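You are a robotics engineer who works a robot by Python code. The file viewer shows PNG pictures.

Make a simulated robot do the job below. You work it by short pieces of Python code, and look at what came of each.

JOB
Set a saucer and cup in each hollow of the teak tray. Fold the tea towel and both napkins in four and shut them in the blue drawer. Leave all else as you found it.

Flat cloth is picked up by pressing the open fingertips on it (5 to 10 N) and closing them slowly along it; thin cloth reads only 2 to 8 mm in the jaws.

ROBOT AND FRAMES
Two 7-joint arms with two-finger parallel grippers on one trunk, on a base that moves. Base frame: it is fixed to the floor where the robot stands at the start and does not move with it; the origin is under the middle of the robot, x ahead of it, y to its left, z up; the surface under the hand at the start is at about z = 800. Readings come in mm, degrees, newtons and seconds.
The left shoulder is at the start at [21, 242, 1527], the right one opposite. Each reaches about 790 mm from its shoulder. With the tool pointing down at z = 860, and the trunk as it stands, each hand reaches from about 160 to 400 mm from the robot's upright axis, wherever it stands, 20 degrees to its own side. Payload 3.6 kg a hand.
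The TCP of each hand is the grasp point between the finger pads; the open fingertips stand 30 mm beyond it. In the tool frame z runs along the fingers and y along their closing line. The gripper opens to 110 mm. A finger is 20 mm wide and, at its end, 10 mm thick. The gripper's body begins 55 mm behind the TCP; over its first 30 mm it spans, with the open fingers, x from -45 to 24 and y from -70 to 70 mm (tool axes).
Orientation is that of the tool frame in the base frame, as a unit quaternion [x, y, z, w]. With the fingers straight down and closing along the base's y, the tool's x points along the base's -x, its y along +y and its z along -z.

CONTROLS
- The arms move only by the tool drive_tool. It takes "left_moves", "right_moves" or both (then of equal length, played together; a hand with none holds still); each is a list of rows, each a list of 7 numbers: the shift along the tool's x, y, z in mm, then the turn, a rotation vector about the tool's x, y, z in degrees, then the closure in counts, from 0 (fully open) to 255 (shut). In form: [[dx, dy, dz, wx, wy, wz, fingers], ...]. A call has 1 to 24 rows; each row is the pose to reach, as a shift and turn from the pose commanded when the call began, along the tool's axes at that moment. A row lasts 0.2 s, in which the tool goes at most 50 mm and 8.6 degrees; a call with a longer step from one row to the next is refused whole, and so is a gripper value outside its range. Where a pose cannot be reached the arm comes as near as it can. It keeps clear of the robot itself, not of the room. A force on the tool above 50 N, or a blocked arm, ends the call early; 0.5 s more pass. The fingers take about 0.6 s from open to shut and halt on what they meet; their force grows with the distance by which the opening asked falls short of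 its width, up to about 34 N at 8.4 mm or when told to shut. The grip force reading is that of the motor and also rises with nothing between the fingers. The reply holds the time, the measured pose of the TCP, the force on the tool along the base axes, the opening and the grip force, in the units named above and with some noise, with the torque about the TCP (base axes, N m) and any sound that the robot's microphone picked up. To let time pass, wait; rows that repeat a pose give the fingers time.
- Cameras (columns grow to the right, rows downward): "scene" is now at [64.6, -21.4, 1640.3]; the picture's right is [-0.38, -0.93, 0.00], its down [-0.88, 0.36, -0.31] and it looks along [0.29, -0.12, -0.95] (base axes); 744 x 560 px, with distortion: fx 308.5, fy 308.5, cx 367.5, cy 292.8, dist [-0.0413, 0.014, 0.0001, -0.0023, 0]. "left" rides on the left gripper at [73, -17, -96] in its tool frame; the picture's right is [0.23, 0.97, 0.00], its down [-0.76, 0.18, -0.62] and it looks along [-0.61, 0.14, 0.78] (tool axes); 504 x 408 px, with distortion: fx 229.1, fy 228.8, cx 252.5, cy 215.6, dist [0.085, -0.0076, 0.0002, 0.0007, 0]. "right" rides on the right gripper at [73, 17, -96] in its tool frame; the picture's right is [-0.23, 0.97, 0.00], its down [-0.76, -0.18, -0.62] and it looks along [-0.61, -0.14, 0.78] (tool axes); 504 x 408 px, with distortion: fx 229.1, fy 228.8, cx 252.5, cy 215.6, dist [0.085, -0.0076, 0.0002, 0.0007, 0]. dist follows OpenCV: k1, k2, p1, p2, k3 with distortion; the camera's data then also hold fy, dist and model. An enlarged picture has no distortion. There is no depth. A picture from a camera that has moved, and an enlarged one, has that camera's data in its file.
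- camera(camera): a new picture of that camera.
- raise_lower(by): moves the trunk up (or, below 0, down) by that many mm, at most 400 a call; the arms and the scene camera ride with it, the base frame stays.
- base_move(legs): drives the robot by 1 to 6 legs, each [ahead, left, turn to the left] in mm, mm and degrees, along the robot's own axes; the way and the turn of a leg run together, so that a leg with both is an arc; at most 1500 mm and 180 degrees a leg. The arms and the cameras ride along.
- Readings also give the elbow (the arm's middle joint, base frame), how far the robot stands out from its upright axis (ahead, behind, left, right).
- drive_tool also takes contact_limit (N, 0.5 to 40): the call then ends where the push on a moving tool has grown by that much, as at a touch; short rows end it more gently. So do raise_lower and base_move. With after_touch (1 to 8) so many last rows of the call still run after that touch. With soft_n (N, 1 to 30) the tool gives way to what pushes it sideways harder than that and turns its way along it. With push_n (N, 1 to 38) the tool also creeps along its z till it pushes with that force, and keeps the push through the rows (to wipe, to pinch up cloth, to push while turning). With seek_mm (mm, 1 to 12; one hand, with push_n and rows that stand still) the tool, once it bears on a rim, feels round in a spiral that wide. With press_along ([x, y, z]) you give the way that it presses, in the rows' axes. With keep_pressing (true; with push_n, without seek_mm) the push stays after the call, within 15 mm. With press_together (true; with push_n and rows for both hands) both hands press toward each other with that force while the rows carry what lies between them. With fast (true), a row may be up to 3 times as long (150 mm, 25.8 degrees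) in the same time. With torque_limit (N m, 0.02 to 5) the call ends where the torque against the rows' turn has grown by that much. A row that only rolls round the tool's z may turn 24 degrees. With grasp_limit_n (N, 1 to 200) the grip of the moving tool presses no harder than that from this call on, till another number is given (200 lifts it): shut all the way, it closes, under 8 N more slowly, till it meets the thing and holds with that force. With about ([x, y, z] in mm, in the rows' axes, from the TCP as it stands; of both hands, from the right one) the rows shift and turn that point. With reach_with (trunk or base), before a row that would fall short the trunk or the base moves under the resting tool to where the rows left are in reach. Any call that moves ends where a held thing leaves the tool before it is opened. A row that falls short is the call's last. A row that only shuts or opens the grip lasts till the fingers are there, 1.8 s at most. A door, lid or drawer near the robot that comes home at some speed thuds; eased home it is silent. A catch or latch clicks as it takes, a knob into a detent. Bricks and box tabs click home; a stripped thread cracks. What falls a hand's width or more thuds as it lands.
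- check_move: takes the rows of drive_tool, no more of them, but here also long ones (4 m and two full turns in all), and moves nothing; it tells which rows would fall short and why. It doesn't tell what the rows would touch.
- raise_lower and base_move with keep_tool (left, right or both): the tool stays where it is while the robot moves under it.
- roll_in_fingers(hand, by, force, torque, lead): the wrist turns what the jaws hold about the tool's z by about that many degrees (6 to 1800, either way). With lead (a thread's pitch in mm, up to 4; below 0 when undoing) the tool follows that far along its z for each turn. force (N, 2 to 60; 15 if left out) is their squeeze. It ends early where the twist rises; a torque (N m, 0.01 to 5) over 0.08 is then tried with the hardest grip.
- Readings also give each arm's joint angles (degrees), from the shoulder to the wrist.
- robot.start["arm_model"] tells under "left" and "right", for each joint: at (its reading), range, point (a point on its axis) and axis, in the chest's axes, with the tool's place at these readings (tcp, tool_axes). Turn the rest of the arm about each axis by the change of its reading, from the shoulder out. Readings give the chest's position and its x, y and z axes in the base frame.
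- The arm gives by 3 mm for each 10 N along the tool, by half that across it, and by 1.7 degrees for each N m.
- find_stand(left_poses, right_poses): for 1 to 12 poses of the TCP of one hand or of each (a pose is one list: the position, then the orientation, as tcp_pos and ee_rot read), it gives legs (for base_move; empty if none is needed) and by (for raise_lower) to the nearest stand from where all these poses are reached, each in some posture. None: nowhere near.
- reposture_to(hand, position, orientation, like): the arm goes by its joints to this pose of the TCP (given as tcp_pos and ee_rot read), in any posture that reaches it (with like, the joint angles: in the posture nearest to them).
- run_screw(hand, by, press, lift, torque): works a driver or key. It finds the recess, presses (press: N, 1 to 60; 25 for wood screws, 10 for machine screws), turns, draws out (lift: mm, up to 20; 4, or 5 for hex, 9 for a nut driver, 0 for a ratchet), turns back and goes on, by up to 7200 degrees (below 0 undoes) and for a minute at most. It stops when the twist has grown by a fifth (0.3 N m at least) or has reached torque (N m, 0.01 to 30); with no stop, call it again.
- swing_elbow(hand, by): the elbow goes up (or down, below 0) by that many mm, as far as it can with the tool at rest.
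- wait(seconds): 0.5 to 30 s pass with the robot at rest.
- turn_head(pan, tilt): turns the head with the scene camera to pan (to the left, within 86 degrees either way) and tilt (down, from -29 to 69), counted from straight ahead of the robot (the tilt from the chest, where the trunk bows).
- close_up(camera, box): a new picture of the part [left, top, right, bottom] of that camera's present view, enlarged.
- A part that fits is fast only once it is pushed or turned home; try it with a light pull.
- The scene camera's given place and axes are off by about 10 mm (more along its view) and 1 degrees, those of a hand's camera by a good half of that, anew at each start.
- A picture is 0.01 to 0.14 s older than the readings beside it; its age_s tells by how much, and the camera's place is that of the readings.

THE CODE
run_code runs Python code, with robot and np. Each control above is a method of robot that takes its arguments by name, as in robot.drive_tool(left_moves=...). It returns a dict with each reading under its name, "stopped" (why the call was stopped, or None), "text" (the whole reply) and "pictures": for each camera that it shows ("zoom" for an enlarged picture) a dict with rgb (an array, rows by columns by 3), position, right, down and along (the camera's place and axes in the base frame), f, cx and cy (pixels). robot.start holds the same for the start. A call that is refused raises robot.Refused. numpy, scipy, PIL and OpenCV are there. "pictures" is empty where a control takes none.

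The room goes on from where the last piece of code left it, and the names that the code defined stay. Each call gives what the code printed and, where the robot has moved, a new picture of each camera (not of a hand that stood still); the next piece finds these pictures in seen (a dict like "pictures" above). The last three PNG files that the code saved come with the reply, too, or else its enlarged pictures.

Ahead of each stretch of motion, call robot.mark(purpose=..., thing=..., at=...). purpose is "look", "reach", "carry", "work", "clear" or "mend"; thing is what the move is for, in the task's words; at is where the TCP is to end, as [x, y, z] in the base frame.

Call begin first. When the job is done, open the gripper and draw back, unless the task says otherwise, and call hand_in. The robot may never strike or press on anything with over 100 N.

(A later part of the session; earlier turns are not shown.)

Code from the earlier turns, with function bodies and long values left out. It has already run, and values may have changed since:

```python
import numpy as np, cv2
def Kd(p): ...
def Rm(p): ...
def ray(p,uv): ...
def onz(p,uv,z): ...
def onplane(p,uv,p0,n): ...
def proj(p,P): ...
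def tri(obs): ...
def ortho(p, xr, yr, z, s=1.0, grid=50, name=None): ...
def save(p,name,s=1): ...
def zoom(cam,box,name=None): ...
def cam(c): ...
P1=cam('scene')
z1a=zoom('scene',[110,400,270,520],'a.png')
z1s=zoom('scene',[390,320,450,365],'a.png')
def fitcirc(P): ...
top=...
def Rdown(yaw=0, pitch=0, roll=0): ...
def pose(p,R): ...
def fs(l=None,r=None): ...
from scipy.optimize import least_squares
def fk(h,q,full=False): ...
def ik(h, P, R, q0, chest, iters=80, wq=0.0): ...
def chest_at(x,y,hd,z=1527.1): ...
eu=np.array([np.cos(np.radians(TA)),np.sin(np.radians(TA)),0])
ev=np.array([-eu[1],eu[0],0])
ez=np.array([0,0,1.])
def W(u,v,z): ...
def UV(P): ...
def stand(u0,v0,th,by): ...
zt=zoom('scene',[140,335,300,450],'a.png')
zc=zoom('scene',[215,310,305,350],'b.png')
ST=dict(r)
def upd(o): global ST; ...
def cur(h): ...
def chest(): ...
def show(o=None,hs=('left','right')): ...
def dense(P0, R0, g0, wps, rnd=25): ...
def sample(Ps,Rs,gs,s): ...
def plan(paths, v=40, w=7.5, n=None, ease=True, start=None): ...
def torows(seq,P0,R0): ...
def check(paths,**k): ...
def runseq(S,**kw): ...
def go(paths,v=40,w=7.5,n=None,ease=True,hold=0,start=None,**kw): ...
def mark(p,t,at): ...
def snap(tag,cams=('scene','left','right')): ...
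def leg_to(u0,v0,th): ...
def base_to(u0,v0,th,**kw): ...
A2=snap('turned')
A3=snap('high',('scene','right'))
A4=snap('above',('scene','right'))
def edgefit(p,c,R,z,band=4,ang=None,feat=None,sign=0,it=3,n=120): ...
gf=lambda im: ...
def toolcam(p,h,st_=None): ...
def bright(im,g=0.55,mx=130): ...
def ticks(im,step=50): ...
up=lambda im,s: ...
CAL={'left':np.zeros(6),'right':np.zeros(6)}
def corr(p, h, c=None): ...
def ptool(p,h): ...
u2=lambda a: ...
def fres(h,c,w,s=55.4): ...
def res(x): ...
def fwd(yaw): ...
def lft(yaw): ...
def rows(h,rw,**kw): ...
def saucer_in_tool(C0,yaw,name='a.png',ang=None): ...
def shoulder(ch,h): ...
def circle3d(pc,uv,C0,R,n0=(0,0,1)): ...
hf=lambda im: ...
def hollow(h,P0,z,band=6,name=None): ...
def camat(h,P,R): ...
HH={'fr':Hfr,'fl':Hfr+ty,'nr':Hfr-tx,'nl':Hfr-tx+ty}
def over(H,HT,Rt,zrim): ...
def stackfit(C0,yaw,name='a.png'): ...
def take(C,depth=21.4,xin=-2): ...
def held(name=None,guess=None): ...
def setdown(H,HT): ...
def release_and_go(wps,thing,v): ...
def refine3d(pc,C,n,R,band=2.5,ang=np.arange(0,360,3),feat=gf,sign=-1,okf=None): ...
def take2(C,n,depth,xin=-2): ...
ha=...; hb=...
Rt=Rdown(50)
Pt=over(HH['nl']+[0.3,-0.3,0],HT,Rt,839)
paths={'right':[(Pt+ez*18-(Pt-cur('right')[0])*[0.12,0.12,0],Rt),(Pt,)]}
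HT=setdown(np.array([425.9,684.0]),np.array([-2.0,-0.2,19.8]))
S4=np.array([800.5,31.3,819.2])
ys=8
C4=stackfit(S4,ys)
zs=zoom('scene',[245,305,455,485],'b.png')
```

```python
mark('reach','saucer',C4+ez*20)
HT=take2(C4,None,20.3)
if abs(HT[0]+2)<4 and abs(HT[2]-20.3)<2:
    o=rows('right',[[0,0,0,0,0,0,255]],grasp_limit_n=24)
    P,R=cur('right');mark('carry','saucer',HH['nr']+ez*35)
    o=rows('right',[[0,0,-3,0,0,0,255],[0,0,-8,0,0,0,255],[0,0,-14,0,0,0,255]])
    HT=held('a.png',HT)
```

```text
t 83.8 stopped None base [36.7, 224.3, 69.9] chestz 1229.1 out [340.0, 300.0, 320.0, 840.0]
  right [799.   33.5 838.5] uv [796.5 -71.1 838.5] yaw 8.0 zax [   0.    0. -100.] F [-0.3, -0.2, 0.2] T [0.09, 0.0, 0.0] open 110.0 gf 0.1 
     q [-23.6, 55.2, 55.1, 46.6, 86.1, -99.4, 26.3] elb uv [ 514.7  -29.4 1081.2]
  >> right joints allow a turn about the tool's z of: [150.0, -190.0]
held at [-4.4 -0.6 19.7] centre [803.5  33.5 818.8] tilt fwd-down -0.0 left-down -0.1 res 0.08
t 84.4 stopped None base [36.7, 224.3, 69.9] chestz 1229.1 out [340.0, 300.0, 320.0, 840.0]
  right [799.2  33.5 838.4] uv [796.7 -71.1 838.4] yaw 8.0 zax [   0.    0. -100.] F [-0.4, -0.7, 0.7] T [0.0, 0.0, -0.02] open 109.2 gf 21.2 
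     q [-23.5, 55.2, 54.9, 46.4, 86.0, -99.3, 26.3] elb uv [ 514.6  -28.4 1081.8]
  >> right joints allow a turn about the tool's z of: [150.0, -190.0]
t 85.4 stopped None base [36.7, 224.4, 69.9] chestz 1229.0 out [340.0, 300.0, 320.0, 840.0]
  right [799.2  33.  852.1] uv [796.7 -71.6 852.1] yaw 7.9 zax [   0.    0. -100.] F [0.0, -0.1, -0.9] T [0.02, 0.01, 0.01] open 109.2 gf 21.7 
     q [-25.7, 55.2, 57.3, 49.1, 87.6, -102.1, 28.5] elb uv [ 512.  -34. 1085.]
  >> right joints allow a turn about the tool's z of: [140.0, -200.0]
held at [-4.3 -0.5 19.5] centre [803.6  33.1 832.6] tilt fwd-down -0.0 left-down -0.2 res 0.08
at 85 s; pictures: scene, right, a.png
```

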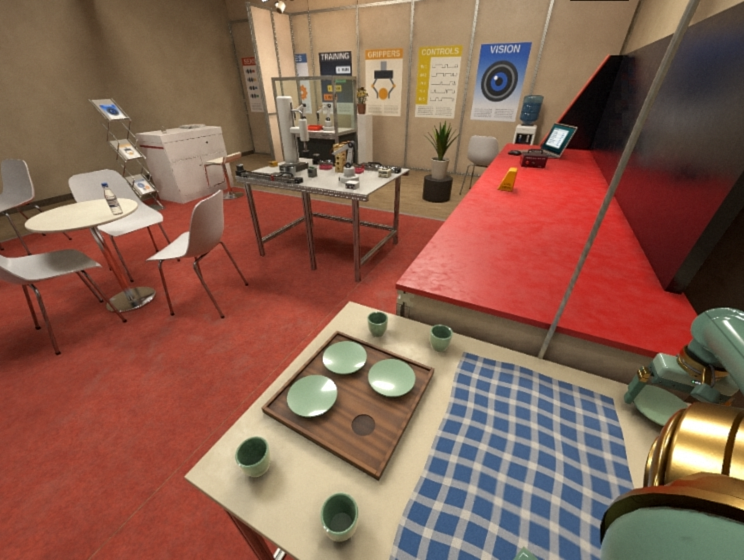

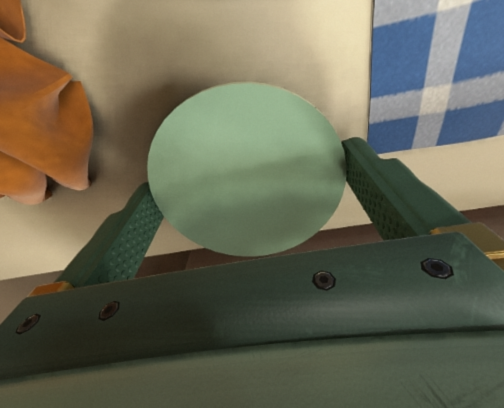

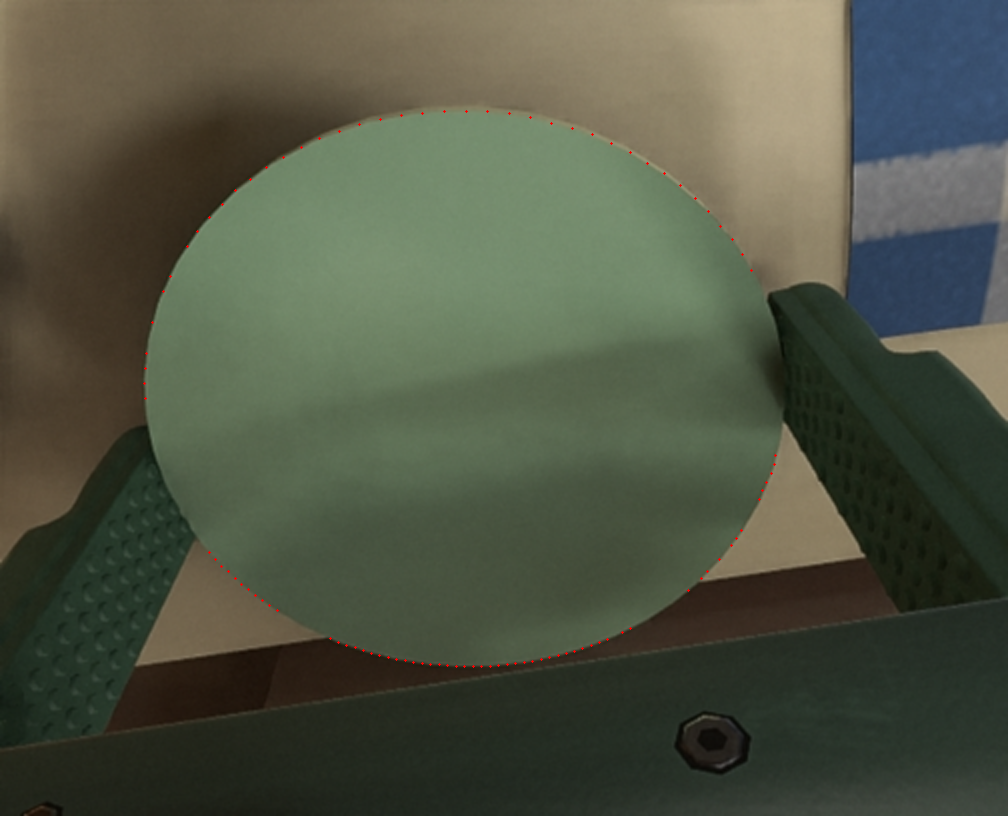

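```python
HH['nr']=np.array([433.9,553.4,811])
P,R=cur('right');Rt=Rdown(52);Pt=over(HH['nr'],HT,Rt,840)
paths={'right':[(P+ez*10-eu*12+ev*25,R),(W(630,260,868),Rdown(32)),(Pt+ez*16-ev*22+eu*8,Rt),(Pt,Rt)]};v=[18,34,34,14]
t=check(paths,v=v)
if 'every row' in t:
    o=go(paths,v=v);HT2=held('a.png',HT);print(HH['nr'])
```

```text
22 rows: every row is in reach
t 90.8 stopped None base [36.7, 224.4, 69.9] chestz 1228.2 out [490.0, 300.0, 320.0, 480.0]
  right [430.2 550.1 859.8] uv [498.3 489.2 859.8] yaw 52.3 zax [   0.    0. -100.] F [0.4, 0.0, -0.9] T [0.0, 0.05, -0.01] open 109.2 gf 21.2 
     q [32.6, 33.3, -32.4, 102.1, 91.5, -133.1, 101.2] elb uv [513.2 204.6 994.9]
  >> right joints allow a turn about the tool's z of: [70.0, -270.0]
held at [-4.5 -0.3 19.2] centre [433.2 553.5 840.6] tilt fwd-down 0.4 left-down 0.1 res 0.07
[433.9 553.4 811. ]
at 91 s; pictures: scene, right, a.png
```

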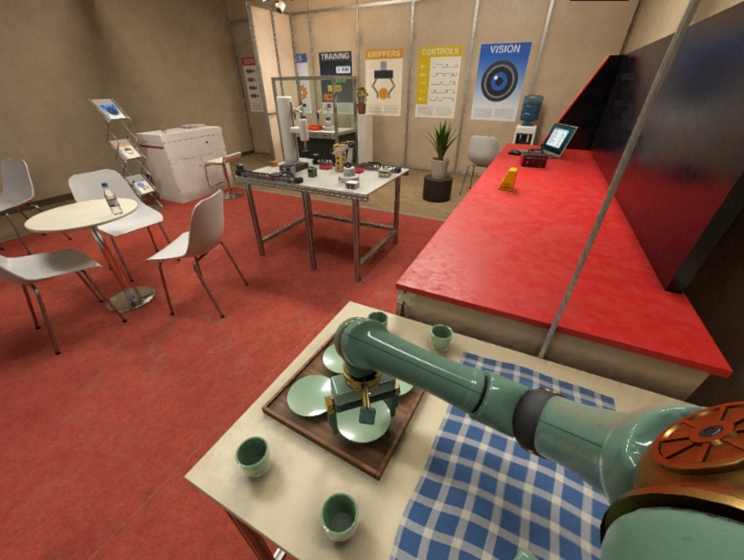

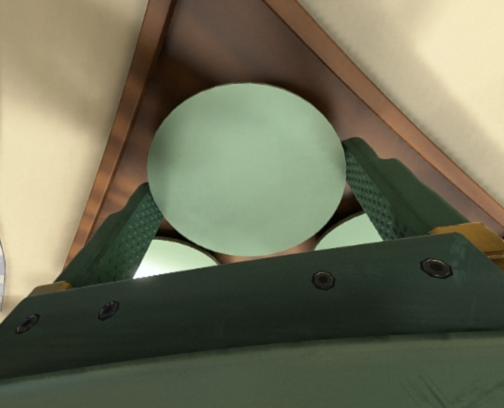

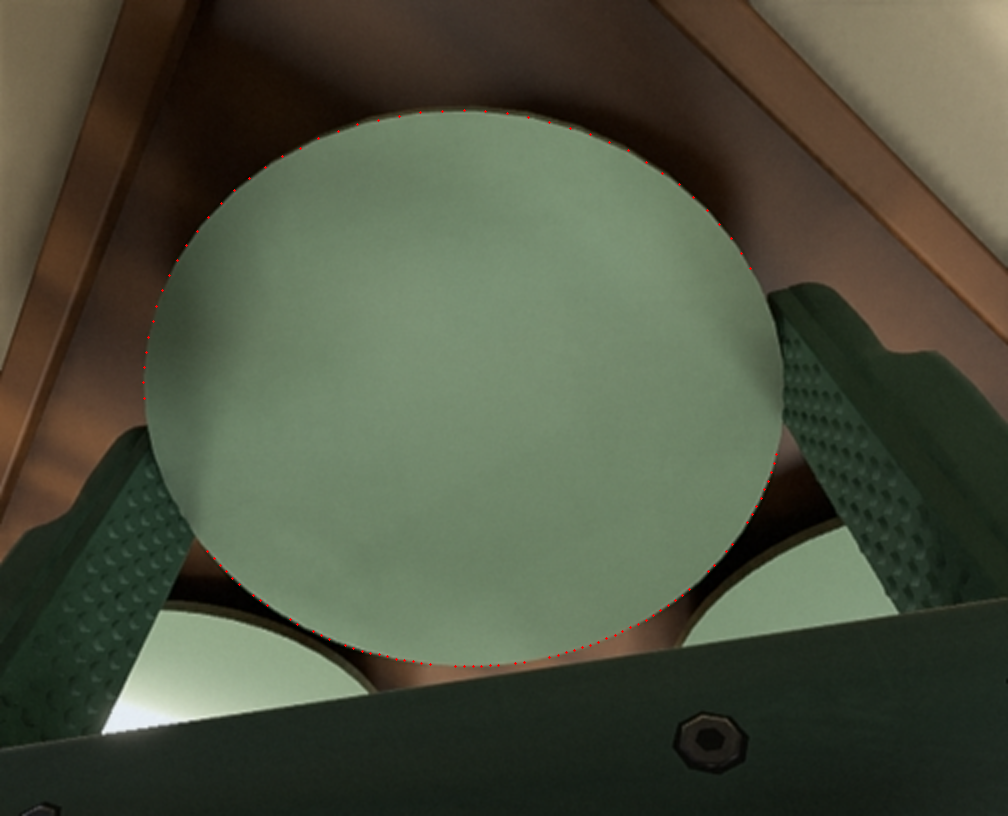

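```python
HT=setdown(HH['nr']+[0,0.3,0],HT2)
CAL['scene']=np.zeros(6)
def centroid_hollow(p,uv,z=810.5):
    c0=onz(p,uv,z);c,R,s,e=edgefit(p,c0,24.4,z,band=5,feat=hf,sign=1,it=3,n=60);return proj(p,[*c,z]),R,s
obs=[]
for p,d in [(zt,{'fl':(338,165),'fr':(503,191),'nl':(230,328),'nr':(411,361)}),(A2['tray'],{'fl':(386,200),'fr':(455,301),'nl':(280,230),'nr':(341,336)}),(zs,{'nr':(413,371)})]:
    for k,uv in d.items():
        q,R,s=centroid_hollow(p,uv);obs.append((p,q,np.r_[HH[k][:2],810.5]))
obs.append((z1s,proj(z1s,[*fitcirc(onz(z1s,top,854))[0],854]),np.array([800.6,30.8,854.1])))
obs.append((A3['ssau'],None,None));obs.pop()
for uv,P_ in [((355,161),[556.2,692.8,824.2]),((500,224),[565,561.8,824.3]),((254,280),[425.5,684.6,824.3])]:
    c,R,s,e=edgefit(zs,onz(zs,uv,824.3),55,824.3,band=6,feat=gf,sign=-1);obs.append((zs,proj(zs,[*c,824.3]),np.array(P_)))
def sres(c):
    r=[]
    for p,uv,P_ in obs:
        q=corr(p,'scene',c);r+=list(np.cross(P_-q['position'],ray(q,uv)[0])/1.0)
    return r+list(c[:3]/10)+list(c[3:]/1.0)
so=least_squares(sres,np.zeros(6));CAL['scene']=so.x;print(np.round(so.x*100)/100,[round(float(np.linalg.norm(v)),1) for v in so.fun[:-6].reshape(-1,3)])
print(np.sqrt(np.diag(np.linalg.inv(so.jac.T@so.jac))))
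```

```text
t 92.9 stopped stopped in row 8 (right hand): the force on the tool changed by as much as was asked; the commanded pose now lies on the row's line, as far along as the tool got base [36.7, 224.4, 69.9] chestz 1228.2 out [500.0, 300.0, 320.0, 470.0]
  right [431.4 550.2 843.6] uv [499.5 489.2 843.6] yaw 52.3 zax [   0.    0. -100.] F [0.1, -0.2, -1.1] T [0.02, 0.02, -0.01] open 109.2 gf 21.3 
     q [31.1, 32.4, -32.0, 100.1, 87.3, -129.7, 97.3] elb uv [506.9 202.7 990. ]
  >> right joints allow a turn about the tool's z of: [70.0, -270.0] | stopped in row 8 (right hand): the force on the tool changed by as much as was asked; the commanded pose now lies on the row's line, as far along as the tool got
held at [-4.1 -0.3 19.2] centre [434.2 553.3 824.4] tilt fwd-down 0.2 left-down 0.0 res 0.06
[-2.9 -0.8 -8.7  0.3  0.4  1. ] [0.6, 0.8, 0.7, 1.2, 0.7, 0.3, 1.2, 1.2, 1.0, 0.9, 1.1, 1.0, 0.5]
[1.4 1.8 1.  0.1 0.1 0.1]
at 93 s; pictures: scene, right, a.png
```

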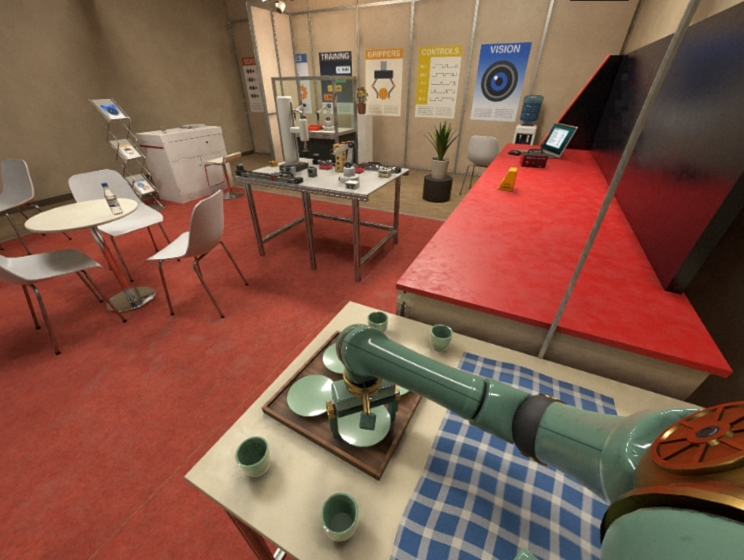

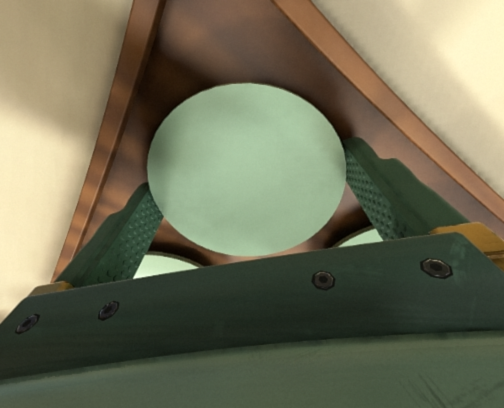

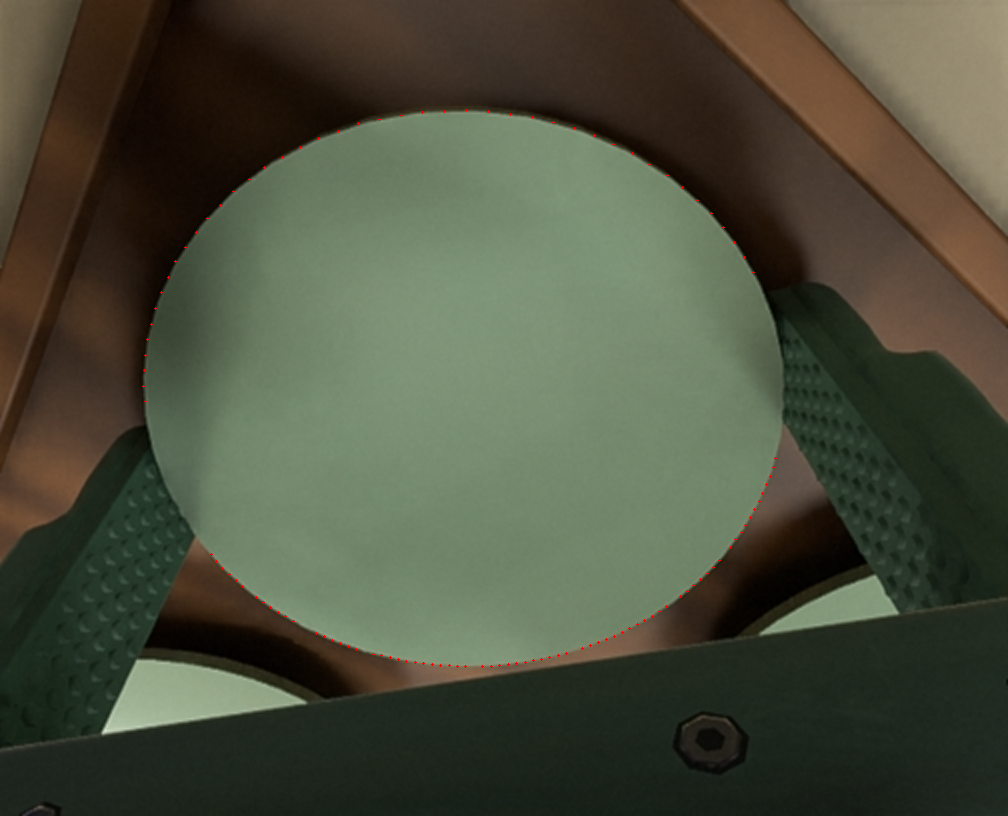

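```python
sc=lambda p:corr(p,'scene')
cupobs={'fl':[(zc,(151,266)),(A2['tray'],(516,157)),(zs,(457,39))],
 'fr':[(zc,(549,266)),(A2['tray'],(653,282)),(zs,(653,82))],
 'nl':[(z1a,(159,250)),(A2['tray'],(140,243)),(zs,(66,456))],
 'nr':[(z1a,(463,318)),(A2['tray'],(213,421))]}
CUP={}
for k,ob in cupobs.items():
    X,e=tri([(sc(p),uv) for p,uv in ob]);CUP[k]=X;print(k,X,UV(X),np.round(e,1))
s_=sc(cam('scene'));print(tri([(sc(z1a),(463,318)),(sc(A2['tray']),(213,421)),(s_,(339,509))]))
print('rim dia',np.linalg.norm(onz(sc(zs),(14,462),CUP['nl'][2])-onz(sc(zs),(119,447),CUP['nl'][2])),np.linalg.norm(onz(sc(zs),(618,82),CUP['fr'][2])-onz(sc(zs),(689,82),CUP['fr'][2])))
print('towel far-left',tri([(sc(zc),(716,342)),(sc(A2['tray']),(692,365)),(sc(zs),(724,144))]))
print('table far-left',tri([(sc(P1),(214,316.5)),(sc(A2['tray']),(486,80)),(s_,(352,301.5))]))
print('table near-left',tri([(sc(P1),(97,486)),(sc(A2['tray']),(36,213)),(s_,(186,477))]))
print('towel near-left',tri([(sc(z1a),(623,441)),(sc(A4['scene']),(279,521))]))
zoom('scene',[220,420,380,555],'a.png');
```

```text
fl [702.3 686.6 853.5] [785.9 589.  853.5] [0.4 0.6 0.3]
fr [744.3 515.8 852.8] [805.3 414.2 852.8] [0.7 1.  0.5]
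nl [257.2 674.7 852.9] [343.1 635.3 852.9] [0.5 0.7 0.3]
nr [267.9 484.6 851.6] [328.9 445.5 851.6] [0.3 0.3]
(array([270.4, 487.7, 846.1]), [1.596823935491739, 1.0572505063986148, 2.49540281953016])
rim dia 59.01123263650399 60.35047682785595
towel far-left (array([758.8, 450. , 803.2]), [0.08280350509475132, 0.2140001462812892, 0.280476785620764])
table far-left (array([768.9, 828.6, 812.5]), [0.6491615396537077, 3.2032078130032065, 2.5575116364958013])
table near-left (array([168.4, 778.5, 790.2]), [0.6742466509893856, 1.0440330777802918, 1.4414111526007198])
towel near-left (array([231.3, 352. , 891.1]), [1.3037058338905252, 1.3037058338904675])
at 93 s; pictures: a.png
```

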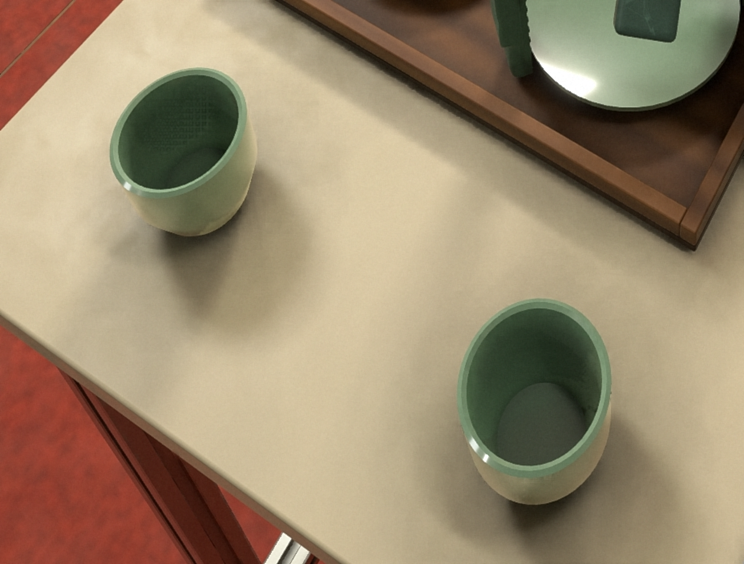

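```python
CUP['nr']=np.array([267.9,484.6,852.8])
for k in CUP: CUP[k][2]=852.8
def gc(mm): return int(round((110-mm)/110*255))
yw=48;pit=38;Rg=Rdown(yw,pit);Pg=CUP['fl']-ez*7
P,R=cur('right');yaw=52.3
paths={'right':[(P-fwd(yaw)*9+ez*7,R,0),(P-fwd(yaw)*14+ez*30,R,0),(Pg-Rg[:,2]*70+ez*5,Rg,gc(88)),(Pg,Rg,gc(88))]};v=[7,18,42,22]
t=check(paths,v=v)
print(ik('right',Pg,Rg,ST['right_joint angles'],chest(),200)[:2])
```

```text
16 rows: every row is in reach
(array([ 51.9,  29.1, -27.8,  44.5,  39.9, -56.2,  39.2]), np.float64(0.14927387374913928))
at 93 s; pictures: scene
```

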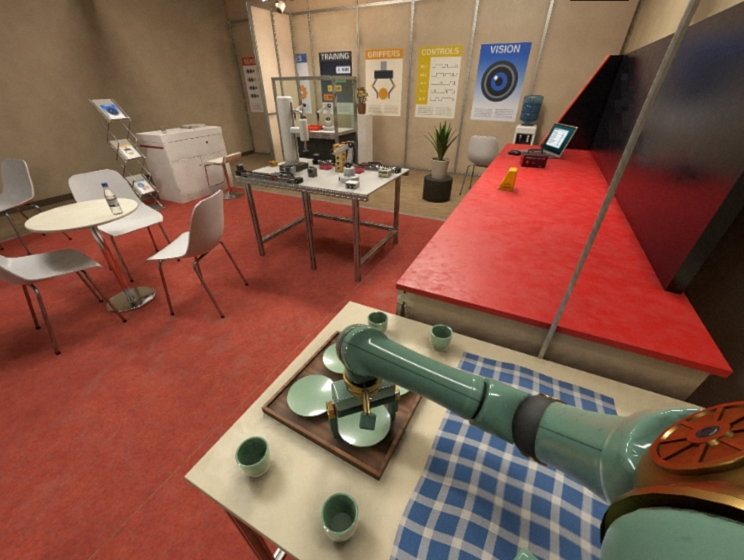

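```python
pit=35;Rg=Rdown(yw,pit)
paths={'right':[(P-fwd(yaw)*9+ez*7,R,0),(P-fwd(yaw)*14+ez*30,R,0),(Pg-Rg[:,2]*70+ez*5,Rg,gc(88)),(Pg,Rg,gc(88))]}
mark('clear','saucer',P-fwd(yaw)*14+ez*30)
o=rows('right',[[0,0,0,0,0,0,0]])
mark('reach','cup',Pg)
o=go(paths,v=v)
def cupfit(C0,h='right',name='a.png'):
    P,R=cur(h);p0=corr(cam(h),h);uv=proj(p0,C0)
    pc=corr(zoom(h,[max(0,uv[0]-95),max(0,uv[1]-77),uv[0]+95,uv[1]+77]),h)
    im=up(pc['rgb'],2);tt=np.radians(np.arange(0,360,4))
    for q_ in proj(pc,C0+np.c_[27.5*np.cos(tt),27.5*np.sin(tt),0*tt]):
        if np.isfinite(q_).all(): cv2.circle(im,(int(q_[0]*2+.5),int(q_[1]*2+.5)),1,(255,0,0),-1)
    save(im,name);return pc
pc=cupfit(CUP['fl'])
zs=zoom('scene',[245,305,455,485],'b.png')
```

```text
t 93.5 stopped None base [36.7, 224.4, 69.9] chestz 1228.2 out [500.0, 300.0, 320.0, 470.0]
  right [431.2 549.7 843.1] uv [499.3 488.7 843.1] yaw 52.3 zax [   0.   -0. -100.] F [0.3, -0.3, 0.1] T [0.01, 0.0, -0.01] open 110.0 gf 0.1 
     q [31.0, 32.3, -32.1, 100.2, 87.3, -129.7, 97.4] elb uv [506.8 202.7 989. ]
  >> right joints allow a turn about the tool's z of: [70.0, -270.0]
t 96.8 stopped None base [36.7, 224.3, 69.9] chestz 1227.9 out [710.0, 300.0, 320.0, 520.0]
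  right [703.5 685.4 845.4] uv [786.9 587.7 845.4] yaw 47.7 zax [ 39.  43. -82.] F [0.1, -0.3, 0.1] T [0.04, 0.05, 0.02] open 88.9 gf 0.1 
     q [54.0, 28.5, -27.5, 41.6, 42.6, -58.9, 37.6] elb uv [ 533.3  288.9 1055. ]
  >> right joints allow a turn about the tool's z of: [190.0, -220.0]
at 97 s; pictures: scene, right, a.png, b.png
```

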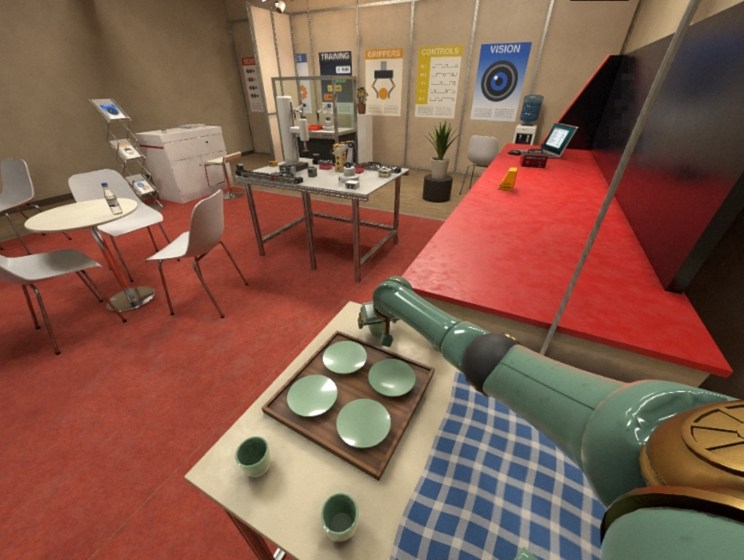

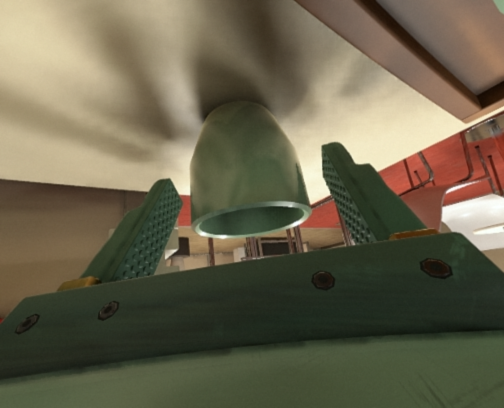

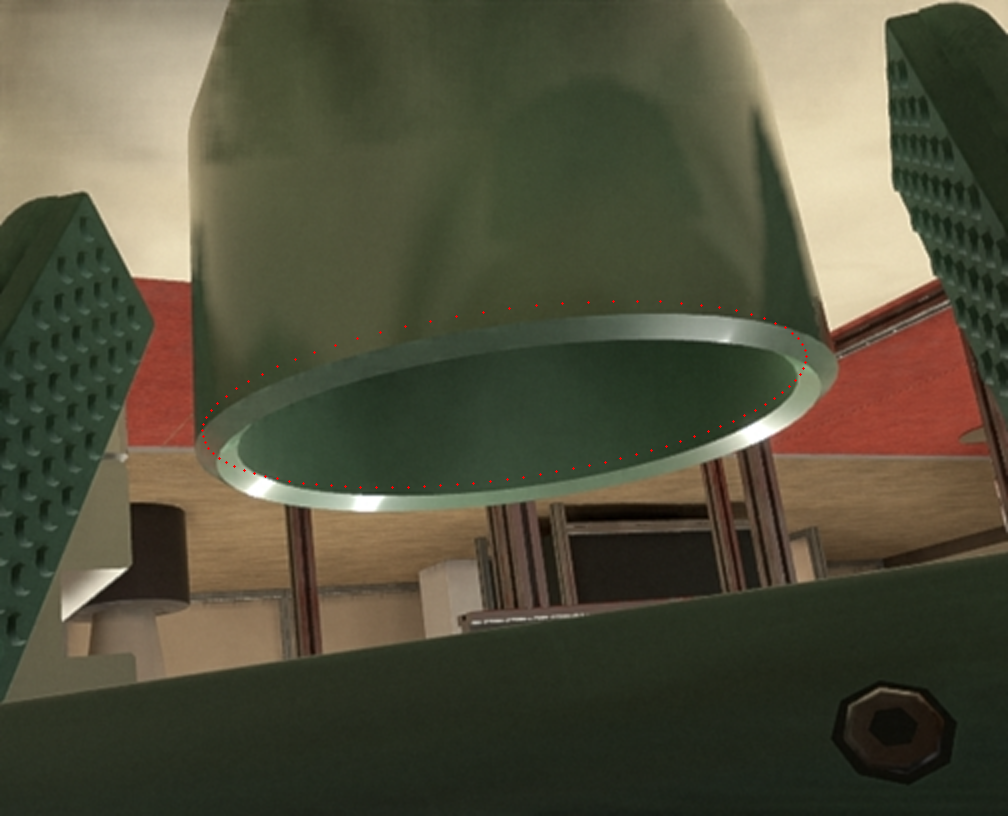

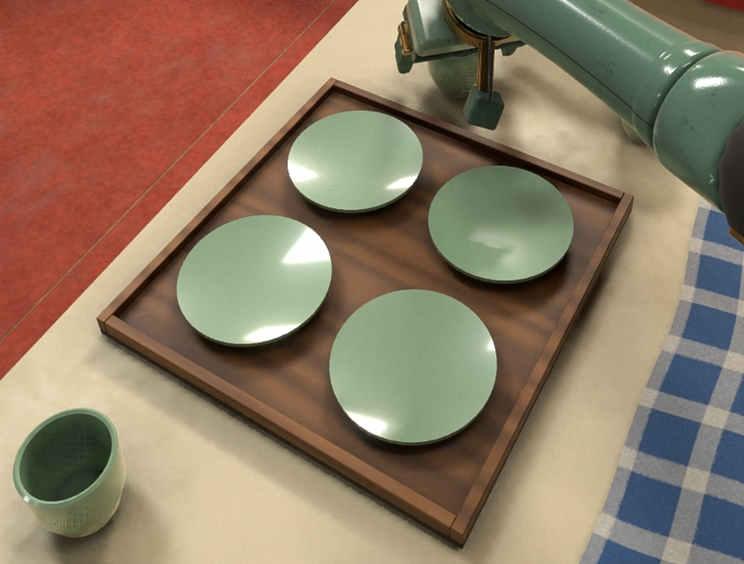

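```python
c,R_,s,e=edgefit(sc(zs),CUP['nl'],28.5,852.8,band=2.2,feat=gf,sign=-1,it=1,ang=np.arange(0,150,4));print('scene R',c,R_,s)
pts=u2([(195,445),(260,388),(400,342),(560,317),(680,313),(790,328),(837,372),(780,430),(600,485),(370,511),(250,495)])
for Rr in (28,28.5,29,29.5): print(Rr,circle3d(pc,pts,CUP['fl'],Rr))
# saucer centres from the head camera
SAU={}
for k,uv in {'fl':(355,161),'fr':(500,224),'nl':(254,280),'nr':(413,366)}.items():
    c,R_,s,e=edgefit(sc(zs),onz(sc(zs),uv,824.3),55,824.3,band=5,feat=gf,sign=-1);SAU[k]=np.r_[c,824.3];print(k,c,'%.2f %.2f'%(R_,s),HH[k])
```

```text
scene R [257.6 675.3] 28.69004927795652 0.06963882905283982
28 (array([698.3, 684.4, 855.9]), array([-0., -0.,  1.]), np.float64(0.3401966146418701))
28.5 (array([699.8, 685.6, 855.4]), array([-0., -0.,  1.]), np.float64(0.34655512023228896))
29 (array([701.3, 686.8, 854.9]), array([-0., -0.,  1.]), np.float64(0.352914513871125))
29.5 (array([702.7, 688. , 854.4]), array([-0., -0.,  1.]), np.float64(0.35927485419882926))
fl [557.1 693.9] 55.31 0.07 [555.8 692.  811. ]
fr [566.1 562.2] 55.24 0.07 [564.6 561.5 811. ]
nl [425.2 684.9] 55.31 0.07 [425.4 683.7 811. ]
nr [432.3 551.6] 55.28 0.06 [433.9 553.4 811. ]
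at 97 s; pictures: none, as the robot has not moved
```

```python
def yawof(R): return np.degrees(np.arctan2(-R[0,1],R[1,1]))
def cup_close(Cc,h='right'):
    P,R=cur(h);t=R.T@(Cc-P);dy=t[1]+0.5
    o=rows(h,[[0,dy,0,0,0,0,gc(70)],[0,dy,0,0,0,0,255]],grasp_limit_n=14)
    P,R=cur(h);t[1]=-0.5;return t
def cup_place(t,S,Rt,via=[],vv=[],h='right',lift=42,thing='cup'):
    P,R=cur(h);C=P+R@t
    Pt=np.array([S[0],S[1],C[2]+17.2+8])-Rt@t
    top=Pt+ez*(lift-25)
    d=(Pt-P)*[1,1,0];d/=np.linalg.norm(d)
    paths={h:[(P+ez*(lift-14)+d*3,R),(P+ez*lift+d*22,R)]+via+[(top-d*14,Rt),(Pt,Rt)]};v=[16,24]+vv+[36,14]
    tx=check(paths,v=v)
    if 'every row' not in tx: return
    mark('carry',thing,Pt-ez*8)
    o=go(paths,v=v)
    if o['stopped']: return
    P,R=cur(h);C2=P+R@t;e=np.array([S[0]-C2[0],S[1]-C2[1],0]);dz=C2[2]-(C[2]+17.2);print('err',e,dz)
    o=rows(h,[list(R.T@(e-ez*z))+[0,0,0,255] for z in (dz-4,dz-2,dz-0.5,dz+1,dz+2.5,dz+4)],contact_limit=2.5)
    P,R=cur(h);C3=P+R@t;print('rise over table',C3[2]-C[2],'at',C3)
    return C3
tc=cup_close(np.array([700.4,686.1,855.2]))
if 50<ST['right_opening']<60:
    C3=cup_place(tc,(556.5,693.2),cur('right')[1])
    pc=cupfit(C3)
```

```text
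t 98.8 stopped None base [36.7, 224.4, 69.9] chestz 1228.0 out [710.0, 300.0, 320.0, 500.0]
  right [700.1 687.9 845.9] uv [783.9 590.6 845.9] yaw 47.7 zax [ 38.  43. -82.] F [0.5, 0.1, 1.4] T [0.06, 0.05, 0.0] open 56.7 gf 11.8 
     q [54.1, 28.1, -27.5, 41.6, 42.4, -59.3, 38.1] elb uv [ 532.5  291.  1054.8]
  >> right joints allow a turn about the tool's z of: [190.0, -220.0]
9 rows: every row is in reach
t 101.1 stopped None base [36.7, 224.3, 69.9] chestz 1228.4 out [660.0, 300.0, 320.0, 430.0]
  right [556.9 694.1 870.4] uv [642.7 615.5 870.4] yaw 47.6 zax [ 38.  42. -82.] F [0.3, 0.1, -0.8] T [-0.01, 0.07, 0.01] open 56.7 gf 11.8 
     q [41.1, 25.0, -28.3, 77.2, 37.8, -86.6, 68.0] elb uv [ 499.4  262.  1004.2]
  >> right joints allow a turn about the tool's z of: [160.0, -270.0]
err [0.3 0.6 0. ] 7.302111637150688
t 102.7 stopped stopped in row 6 (right hand): the force on the tool changed by as much as was asked; the commanded pose now lies on the row's line, as far along as the tool got base [36.7, 224.4, 69.9] chestz 1228.3 out [660.0, 300.0, 320.0, 430.0]
  right [558.  695.1 864. ] uv [644.  616.3 864. ] yaw 47.7 zax [ 38.  43. -82.] F [-0.2, 0.1, -0.8] T [-0.02, 0.0, -0.01] open 56.7 gf 11.5 
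     q [41.1, 24.7, -28.7, 75.8, 37.0, -84.9, 67.5] elb uv [ 497.6  263.3 1003.2]
  >> right joints allow a turn about the tool's z of: [160.0, -270.0] | stopped in row 6 (right hand): the force on the tool changed by as much as was asked; the commanded pose now lies on the row's line, as far along as the tool got
rise over table 18.100000000000023 at [557.4 693.6 873.8]
at 103 s; pictures: scene, right, a.png
```

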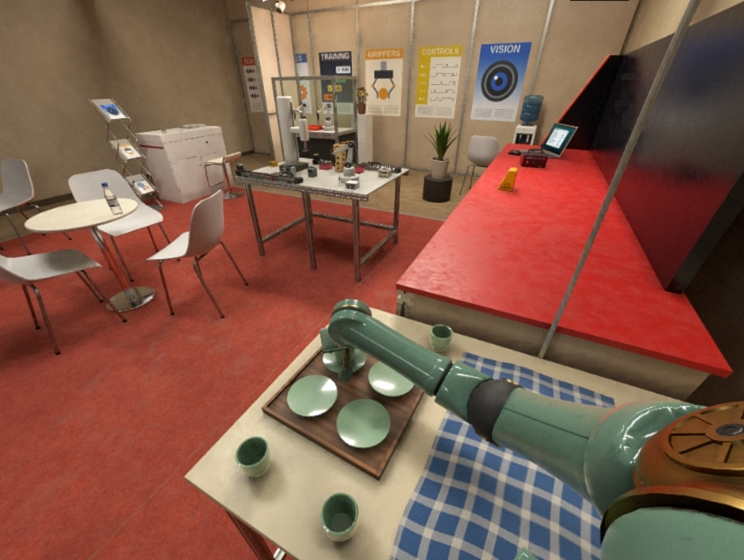

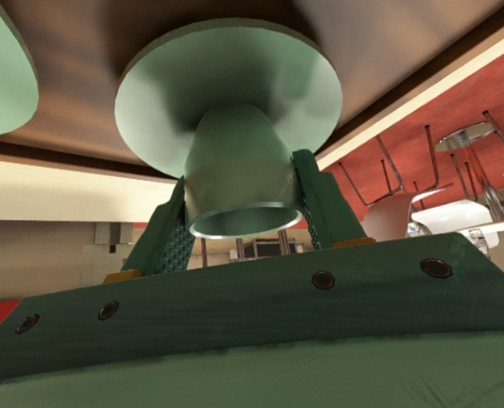

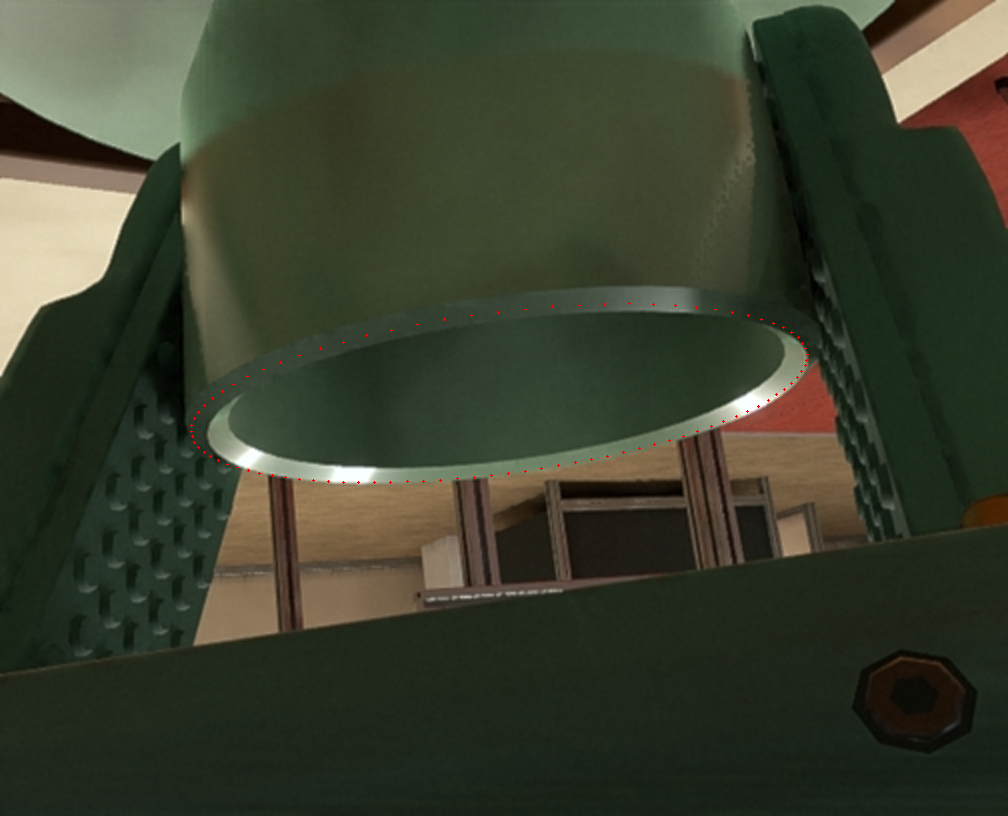

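```python
def cup_next(Cc,yw,pit,dz,via=[],vv=[],h='right'):
    P,R=cur(h);Rg=Rdown(yw,pit);Pg=Cc+ez*dz
    paths={h:[(P-R[:,2]*30+ez*8,R,gc(88)),(P-R[:,2]*48+ez*18,R,gc(88))]+via+[(Pg-Rg[:,2]*58+ez*4,Rg,gc(88)),(Pg,Rg,gc(88))]};v=[18,28]+vv+[42,22]
    tx=check(paths,v=v)
    if 'every row' not in tx: return False
    mark('clear','cup',P-R[:,2]*48+ez*18)
    rows(h,[[0,0,0,0,0,0,gc(88)]])
    mark('reach','cup',Pg)
    o=go(paths,v=v);return not o['stopped']
def cupmeas(C0,h='right',name='a.png'):
    P,R=cur(h);p0=corr(cam(h),h);uv=proj(p0,C0)
    pc=corr(zoom(h,[max(0,uv[0]-95),max(0,uv[1]-77),uv[0]+95,uv[1]+77]),h)
    im=up(pc['rgb'],2);tt=np.radians(np.arange(0,360,4))
    for q_ in proj(pc,C0+np.c_[28.7*np.cos(tt),28.7*np.sin(tt),0*tt]):
        if np.isfinite(q_).all(): cv2.circle(im,(int(q_[0]*2+.5),int(q_[1]*2+.5)),1,(255,0,0),-1)
    save(im,name);return pc
if cup_next(CUP['fr'],38,20,-2): pc=cupmeas(CUP['fr']+[0,0,1])
```

```text
14 rows: every row is in reach
t 103.2 stopped None base [36.7, 224.4, 69.9] chestz 1228.4 out [670.0, 300.0, 320.0, 430.0]
  right [557.2 694.9 863.4] uv [643.1 616.2 863.4] yaw 47.7 zax [ 38.  43. -82.] F [0.0, 0.2, -0.1] T [-0.02, 0.02, -0.01] open 87.6 gf 0.1 
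     q [41.0, 24.7, -28.7, 75.9, 37.0, -85.0, 67.5] elb uv [ 497.6  263.3 1003.2]
  >> right joints allow a turn about the tool's z of: [160.0, -270.0]
t 106.2 stopped None base [36.7, 224.3, 69.9] chestz 1228.7 out [570.0, 300.0, 320.0, 620.0]
  right [745.3 515.5 851.9] uv [806.2 413.8 851.9] yaw 38.4 zax [ 27.  21. -94.] F [0.0, -0.4, 0.2] T [0.04, 0.02, 0.0] open 87.6 gf 0.1 
     q [32.7, 43.5, -7.8, 66.3, 61.5, -89.3, 47.3] elb uv [ 553.5  168.  1033.8]
  >> right joints allow a turn about the tool's z of: [210.0, -220.0]
at 106 s; pictures: scene, right, a.png
```

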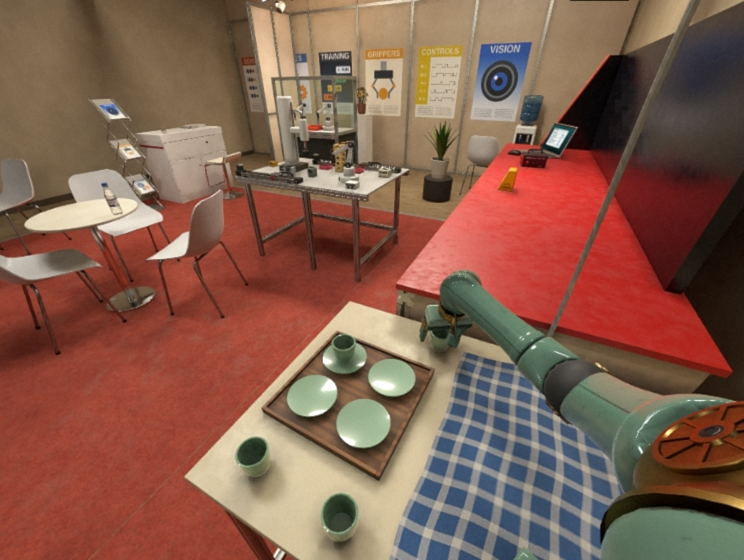

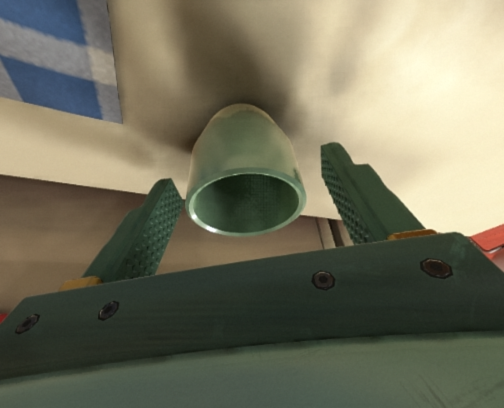

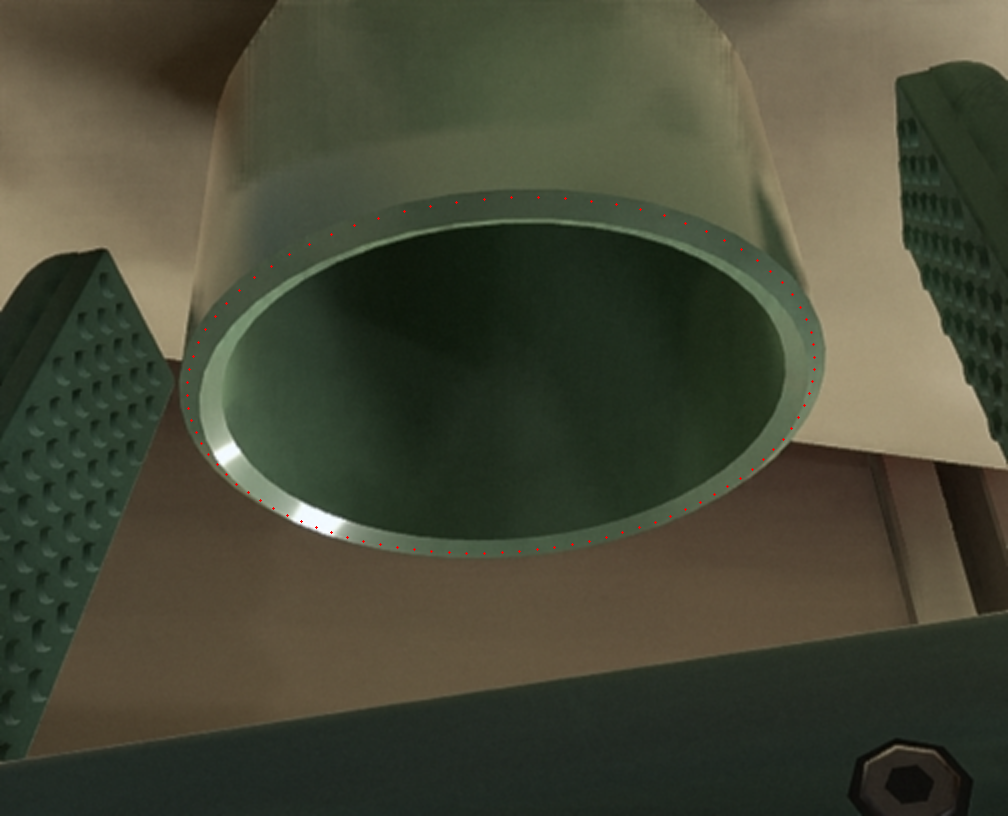

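```python
tc=cup_close(CUP['fr']+[0,0,1])
if 50<ST['right_opening']<60:
    C3=cup_place(tc,(565.3,561.9),Rdown(48,20))
    pc=cupmeas(C3)
```

```text
t 108.4 stopped None base [36.7, 224.4, 69.9] chestz 1228.7 out [560.0, 300.0, 320.0, 610.0]
  right [744.9 517.3 851.4] uv [806.  415.6 851.4] yaw 38.0 zax [ 27.  21. -94.] F [0.1, -0.1, -0.1] T [0.02, 0.02, 0.0] open 57.2 gf 13.5 
     q [33.1, 43.2, -8.0, 66.0, 61.1, -89.5, 47.7] elb uv [ 554.   169.9 1033.9]
  >> right joints allow a turn about the tool's z of: [210.0, -220.0]
10 rows: every row is in reach
t 111.1 stopped None base [36.7, 224.3, 69.9] chestz 1228.8 out [540.0, 300.0, 320.0, 500.0]
  right [563.9 562.2 879.2] uv [632.5 483.8 879.2] yaw 48.1 zax [ 24.  26. -94.] F [1.5, -1.6, 5.8] T [0.0, -0.1, -0.01] open 55.9 gf 12.6 
     q [25.1, 37.2, -15.4, 100.0, 64.0, -110.4, 74.2] elb uv [517.9 164.8 995.9]
  >> right joints allow a turn about the tool's z of: [150.0, -260.0]
err [1.4 0.5 0. ] 10.591328362856757
t 111.9 stopped stopped in row 1 (right hand): the force on the tool changed by as much as was asked; the commanded pose now lies on the row's line, as far along as the tool got base [36.7, 224.4, 69.9] chestz 1228.7 out [540.0, 300.0, 320.0, 500.0]
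  right [564.  562.8 878.8] uv [632.6 484.4 878.8] yaw 48.1 zax [ 23.  26. -94.] F [0.1, -0.2, -0.1] T [0.07, 0.02, 0.01] open 55.9 gf 13.3 
     q [25.4, 37.1, -15.4, 99.7, 64.6, -110.7, 74.2] elb uv [519.1 165.5 996.2]
  >> right joints allow a turn about the tool's z of: [150.0, -260.0] | stopped in row 1 (right hand): the force on the tool changed by as much as was asked; the commanded pose now lies on the row's line, as far along as the tool got
rise over table 27.394222081085104 at [564.  562.  880.7]
at 112 s; pictures: scene, right, a.png
```

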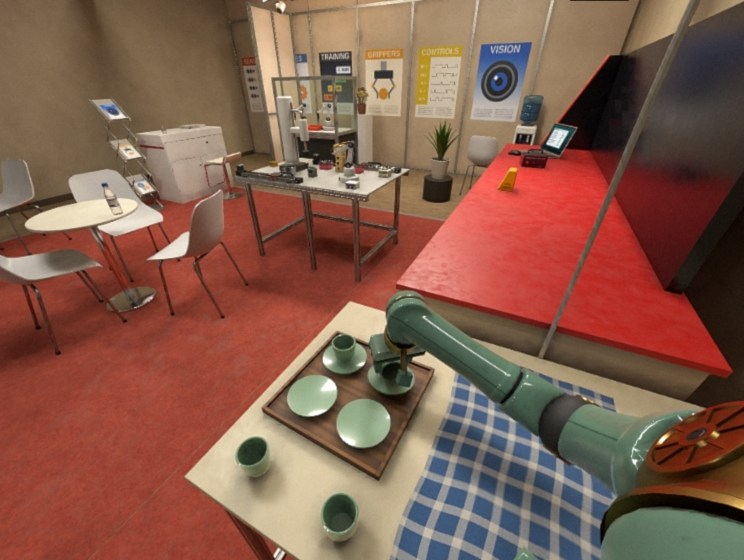

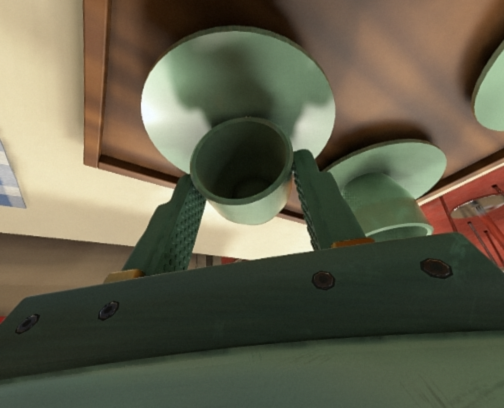

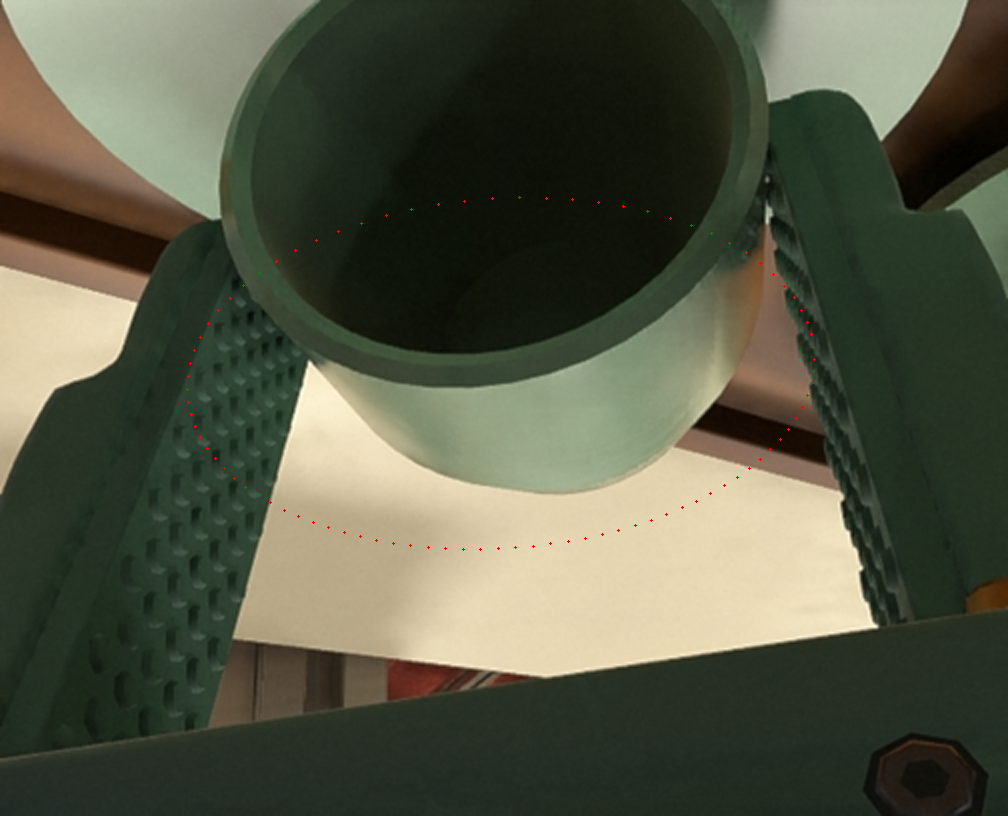

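```python
pz=zoom('right',[160,90,340,240]);save(ticks(up(bright(pz['rgb'],0.7,200),2),100),'a.png')
zs2=zoom('scene',[345,335,435,410],'b.png')
print(ST['right_opening'],ST['right_force'])
```

```text
55.9 [0.1, -0.2, -0.1]
at 112 s; pictures: a.png, b.png
```

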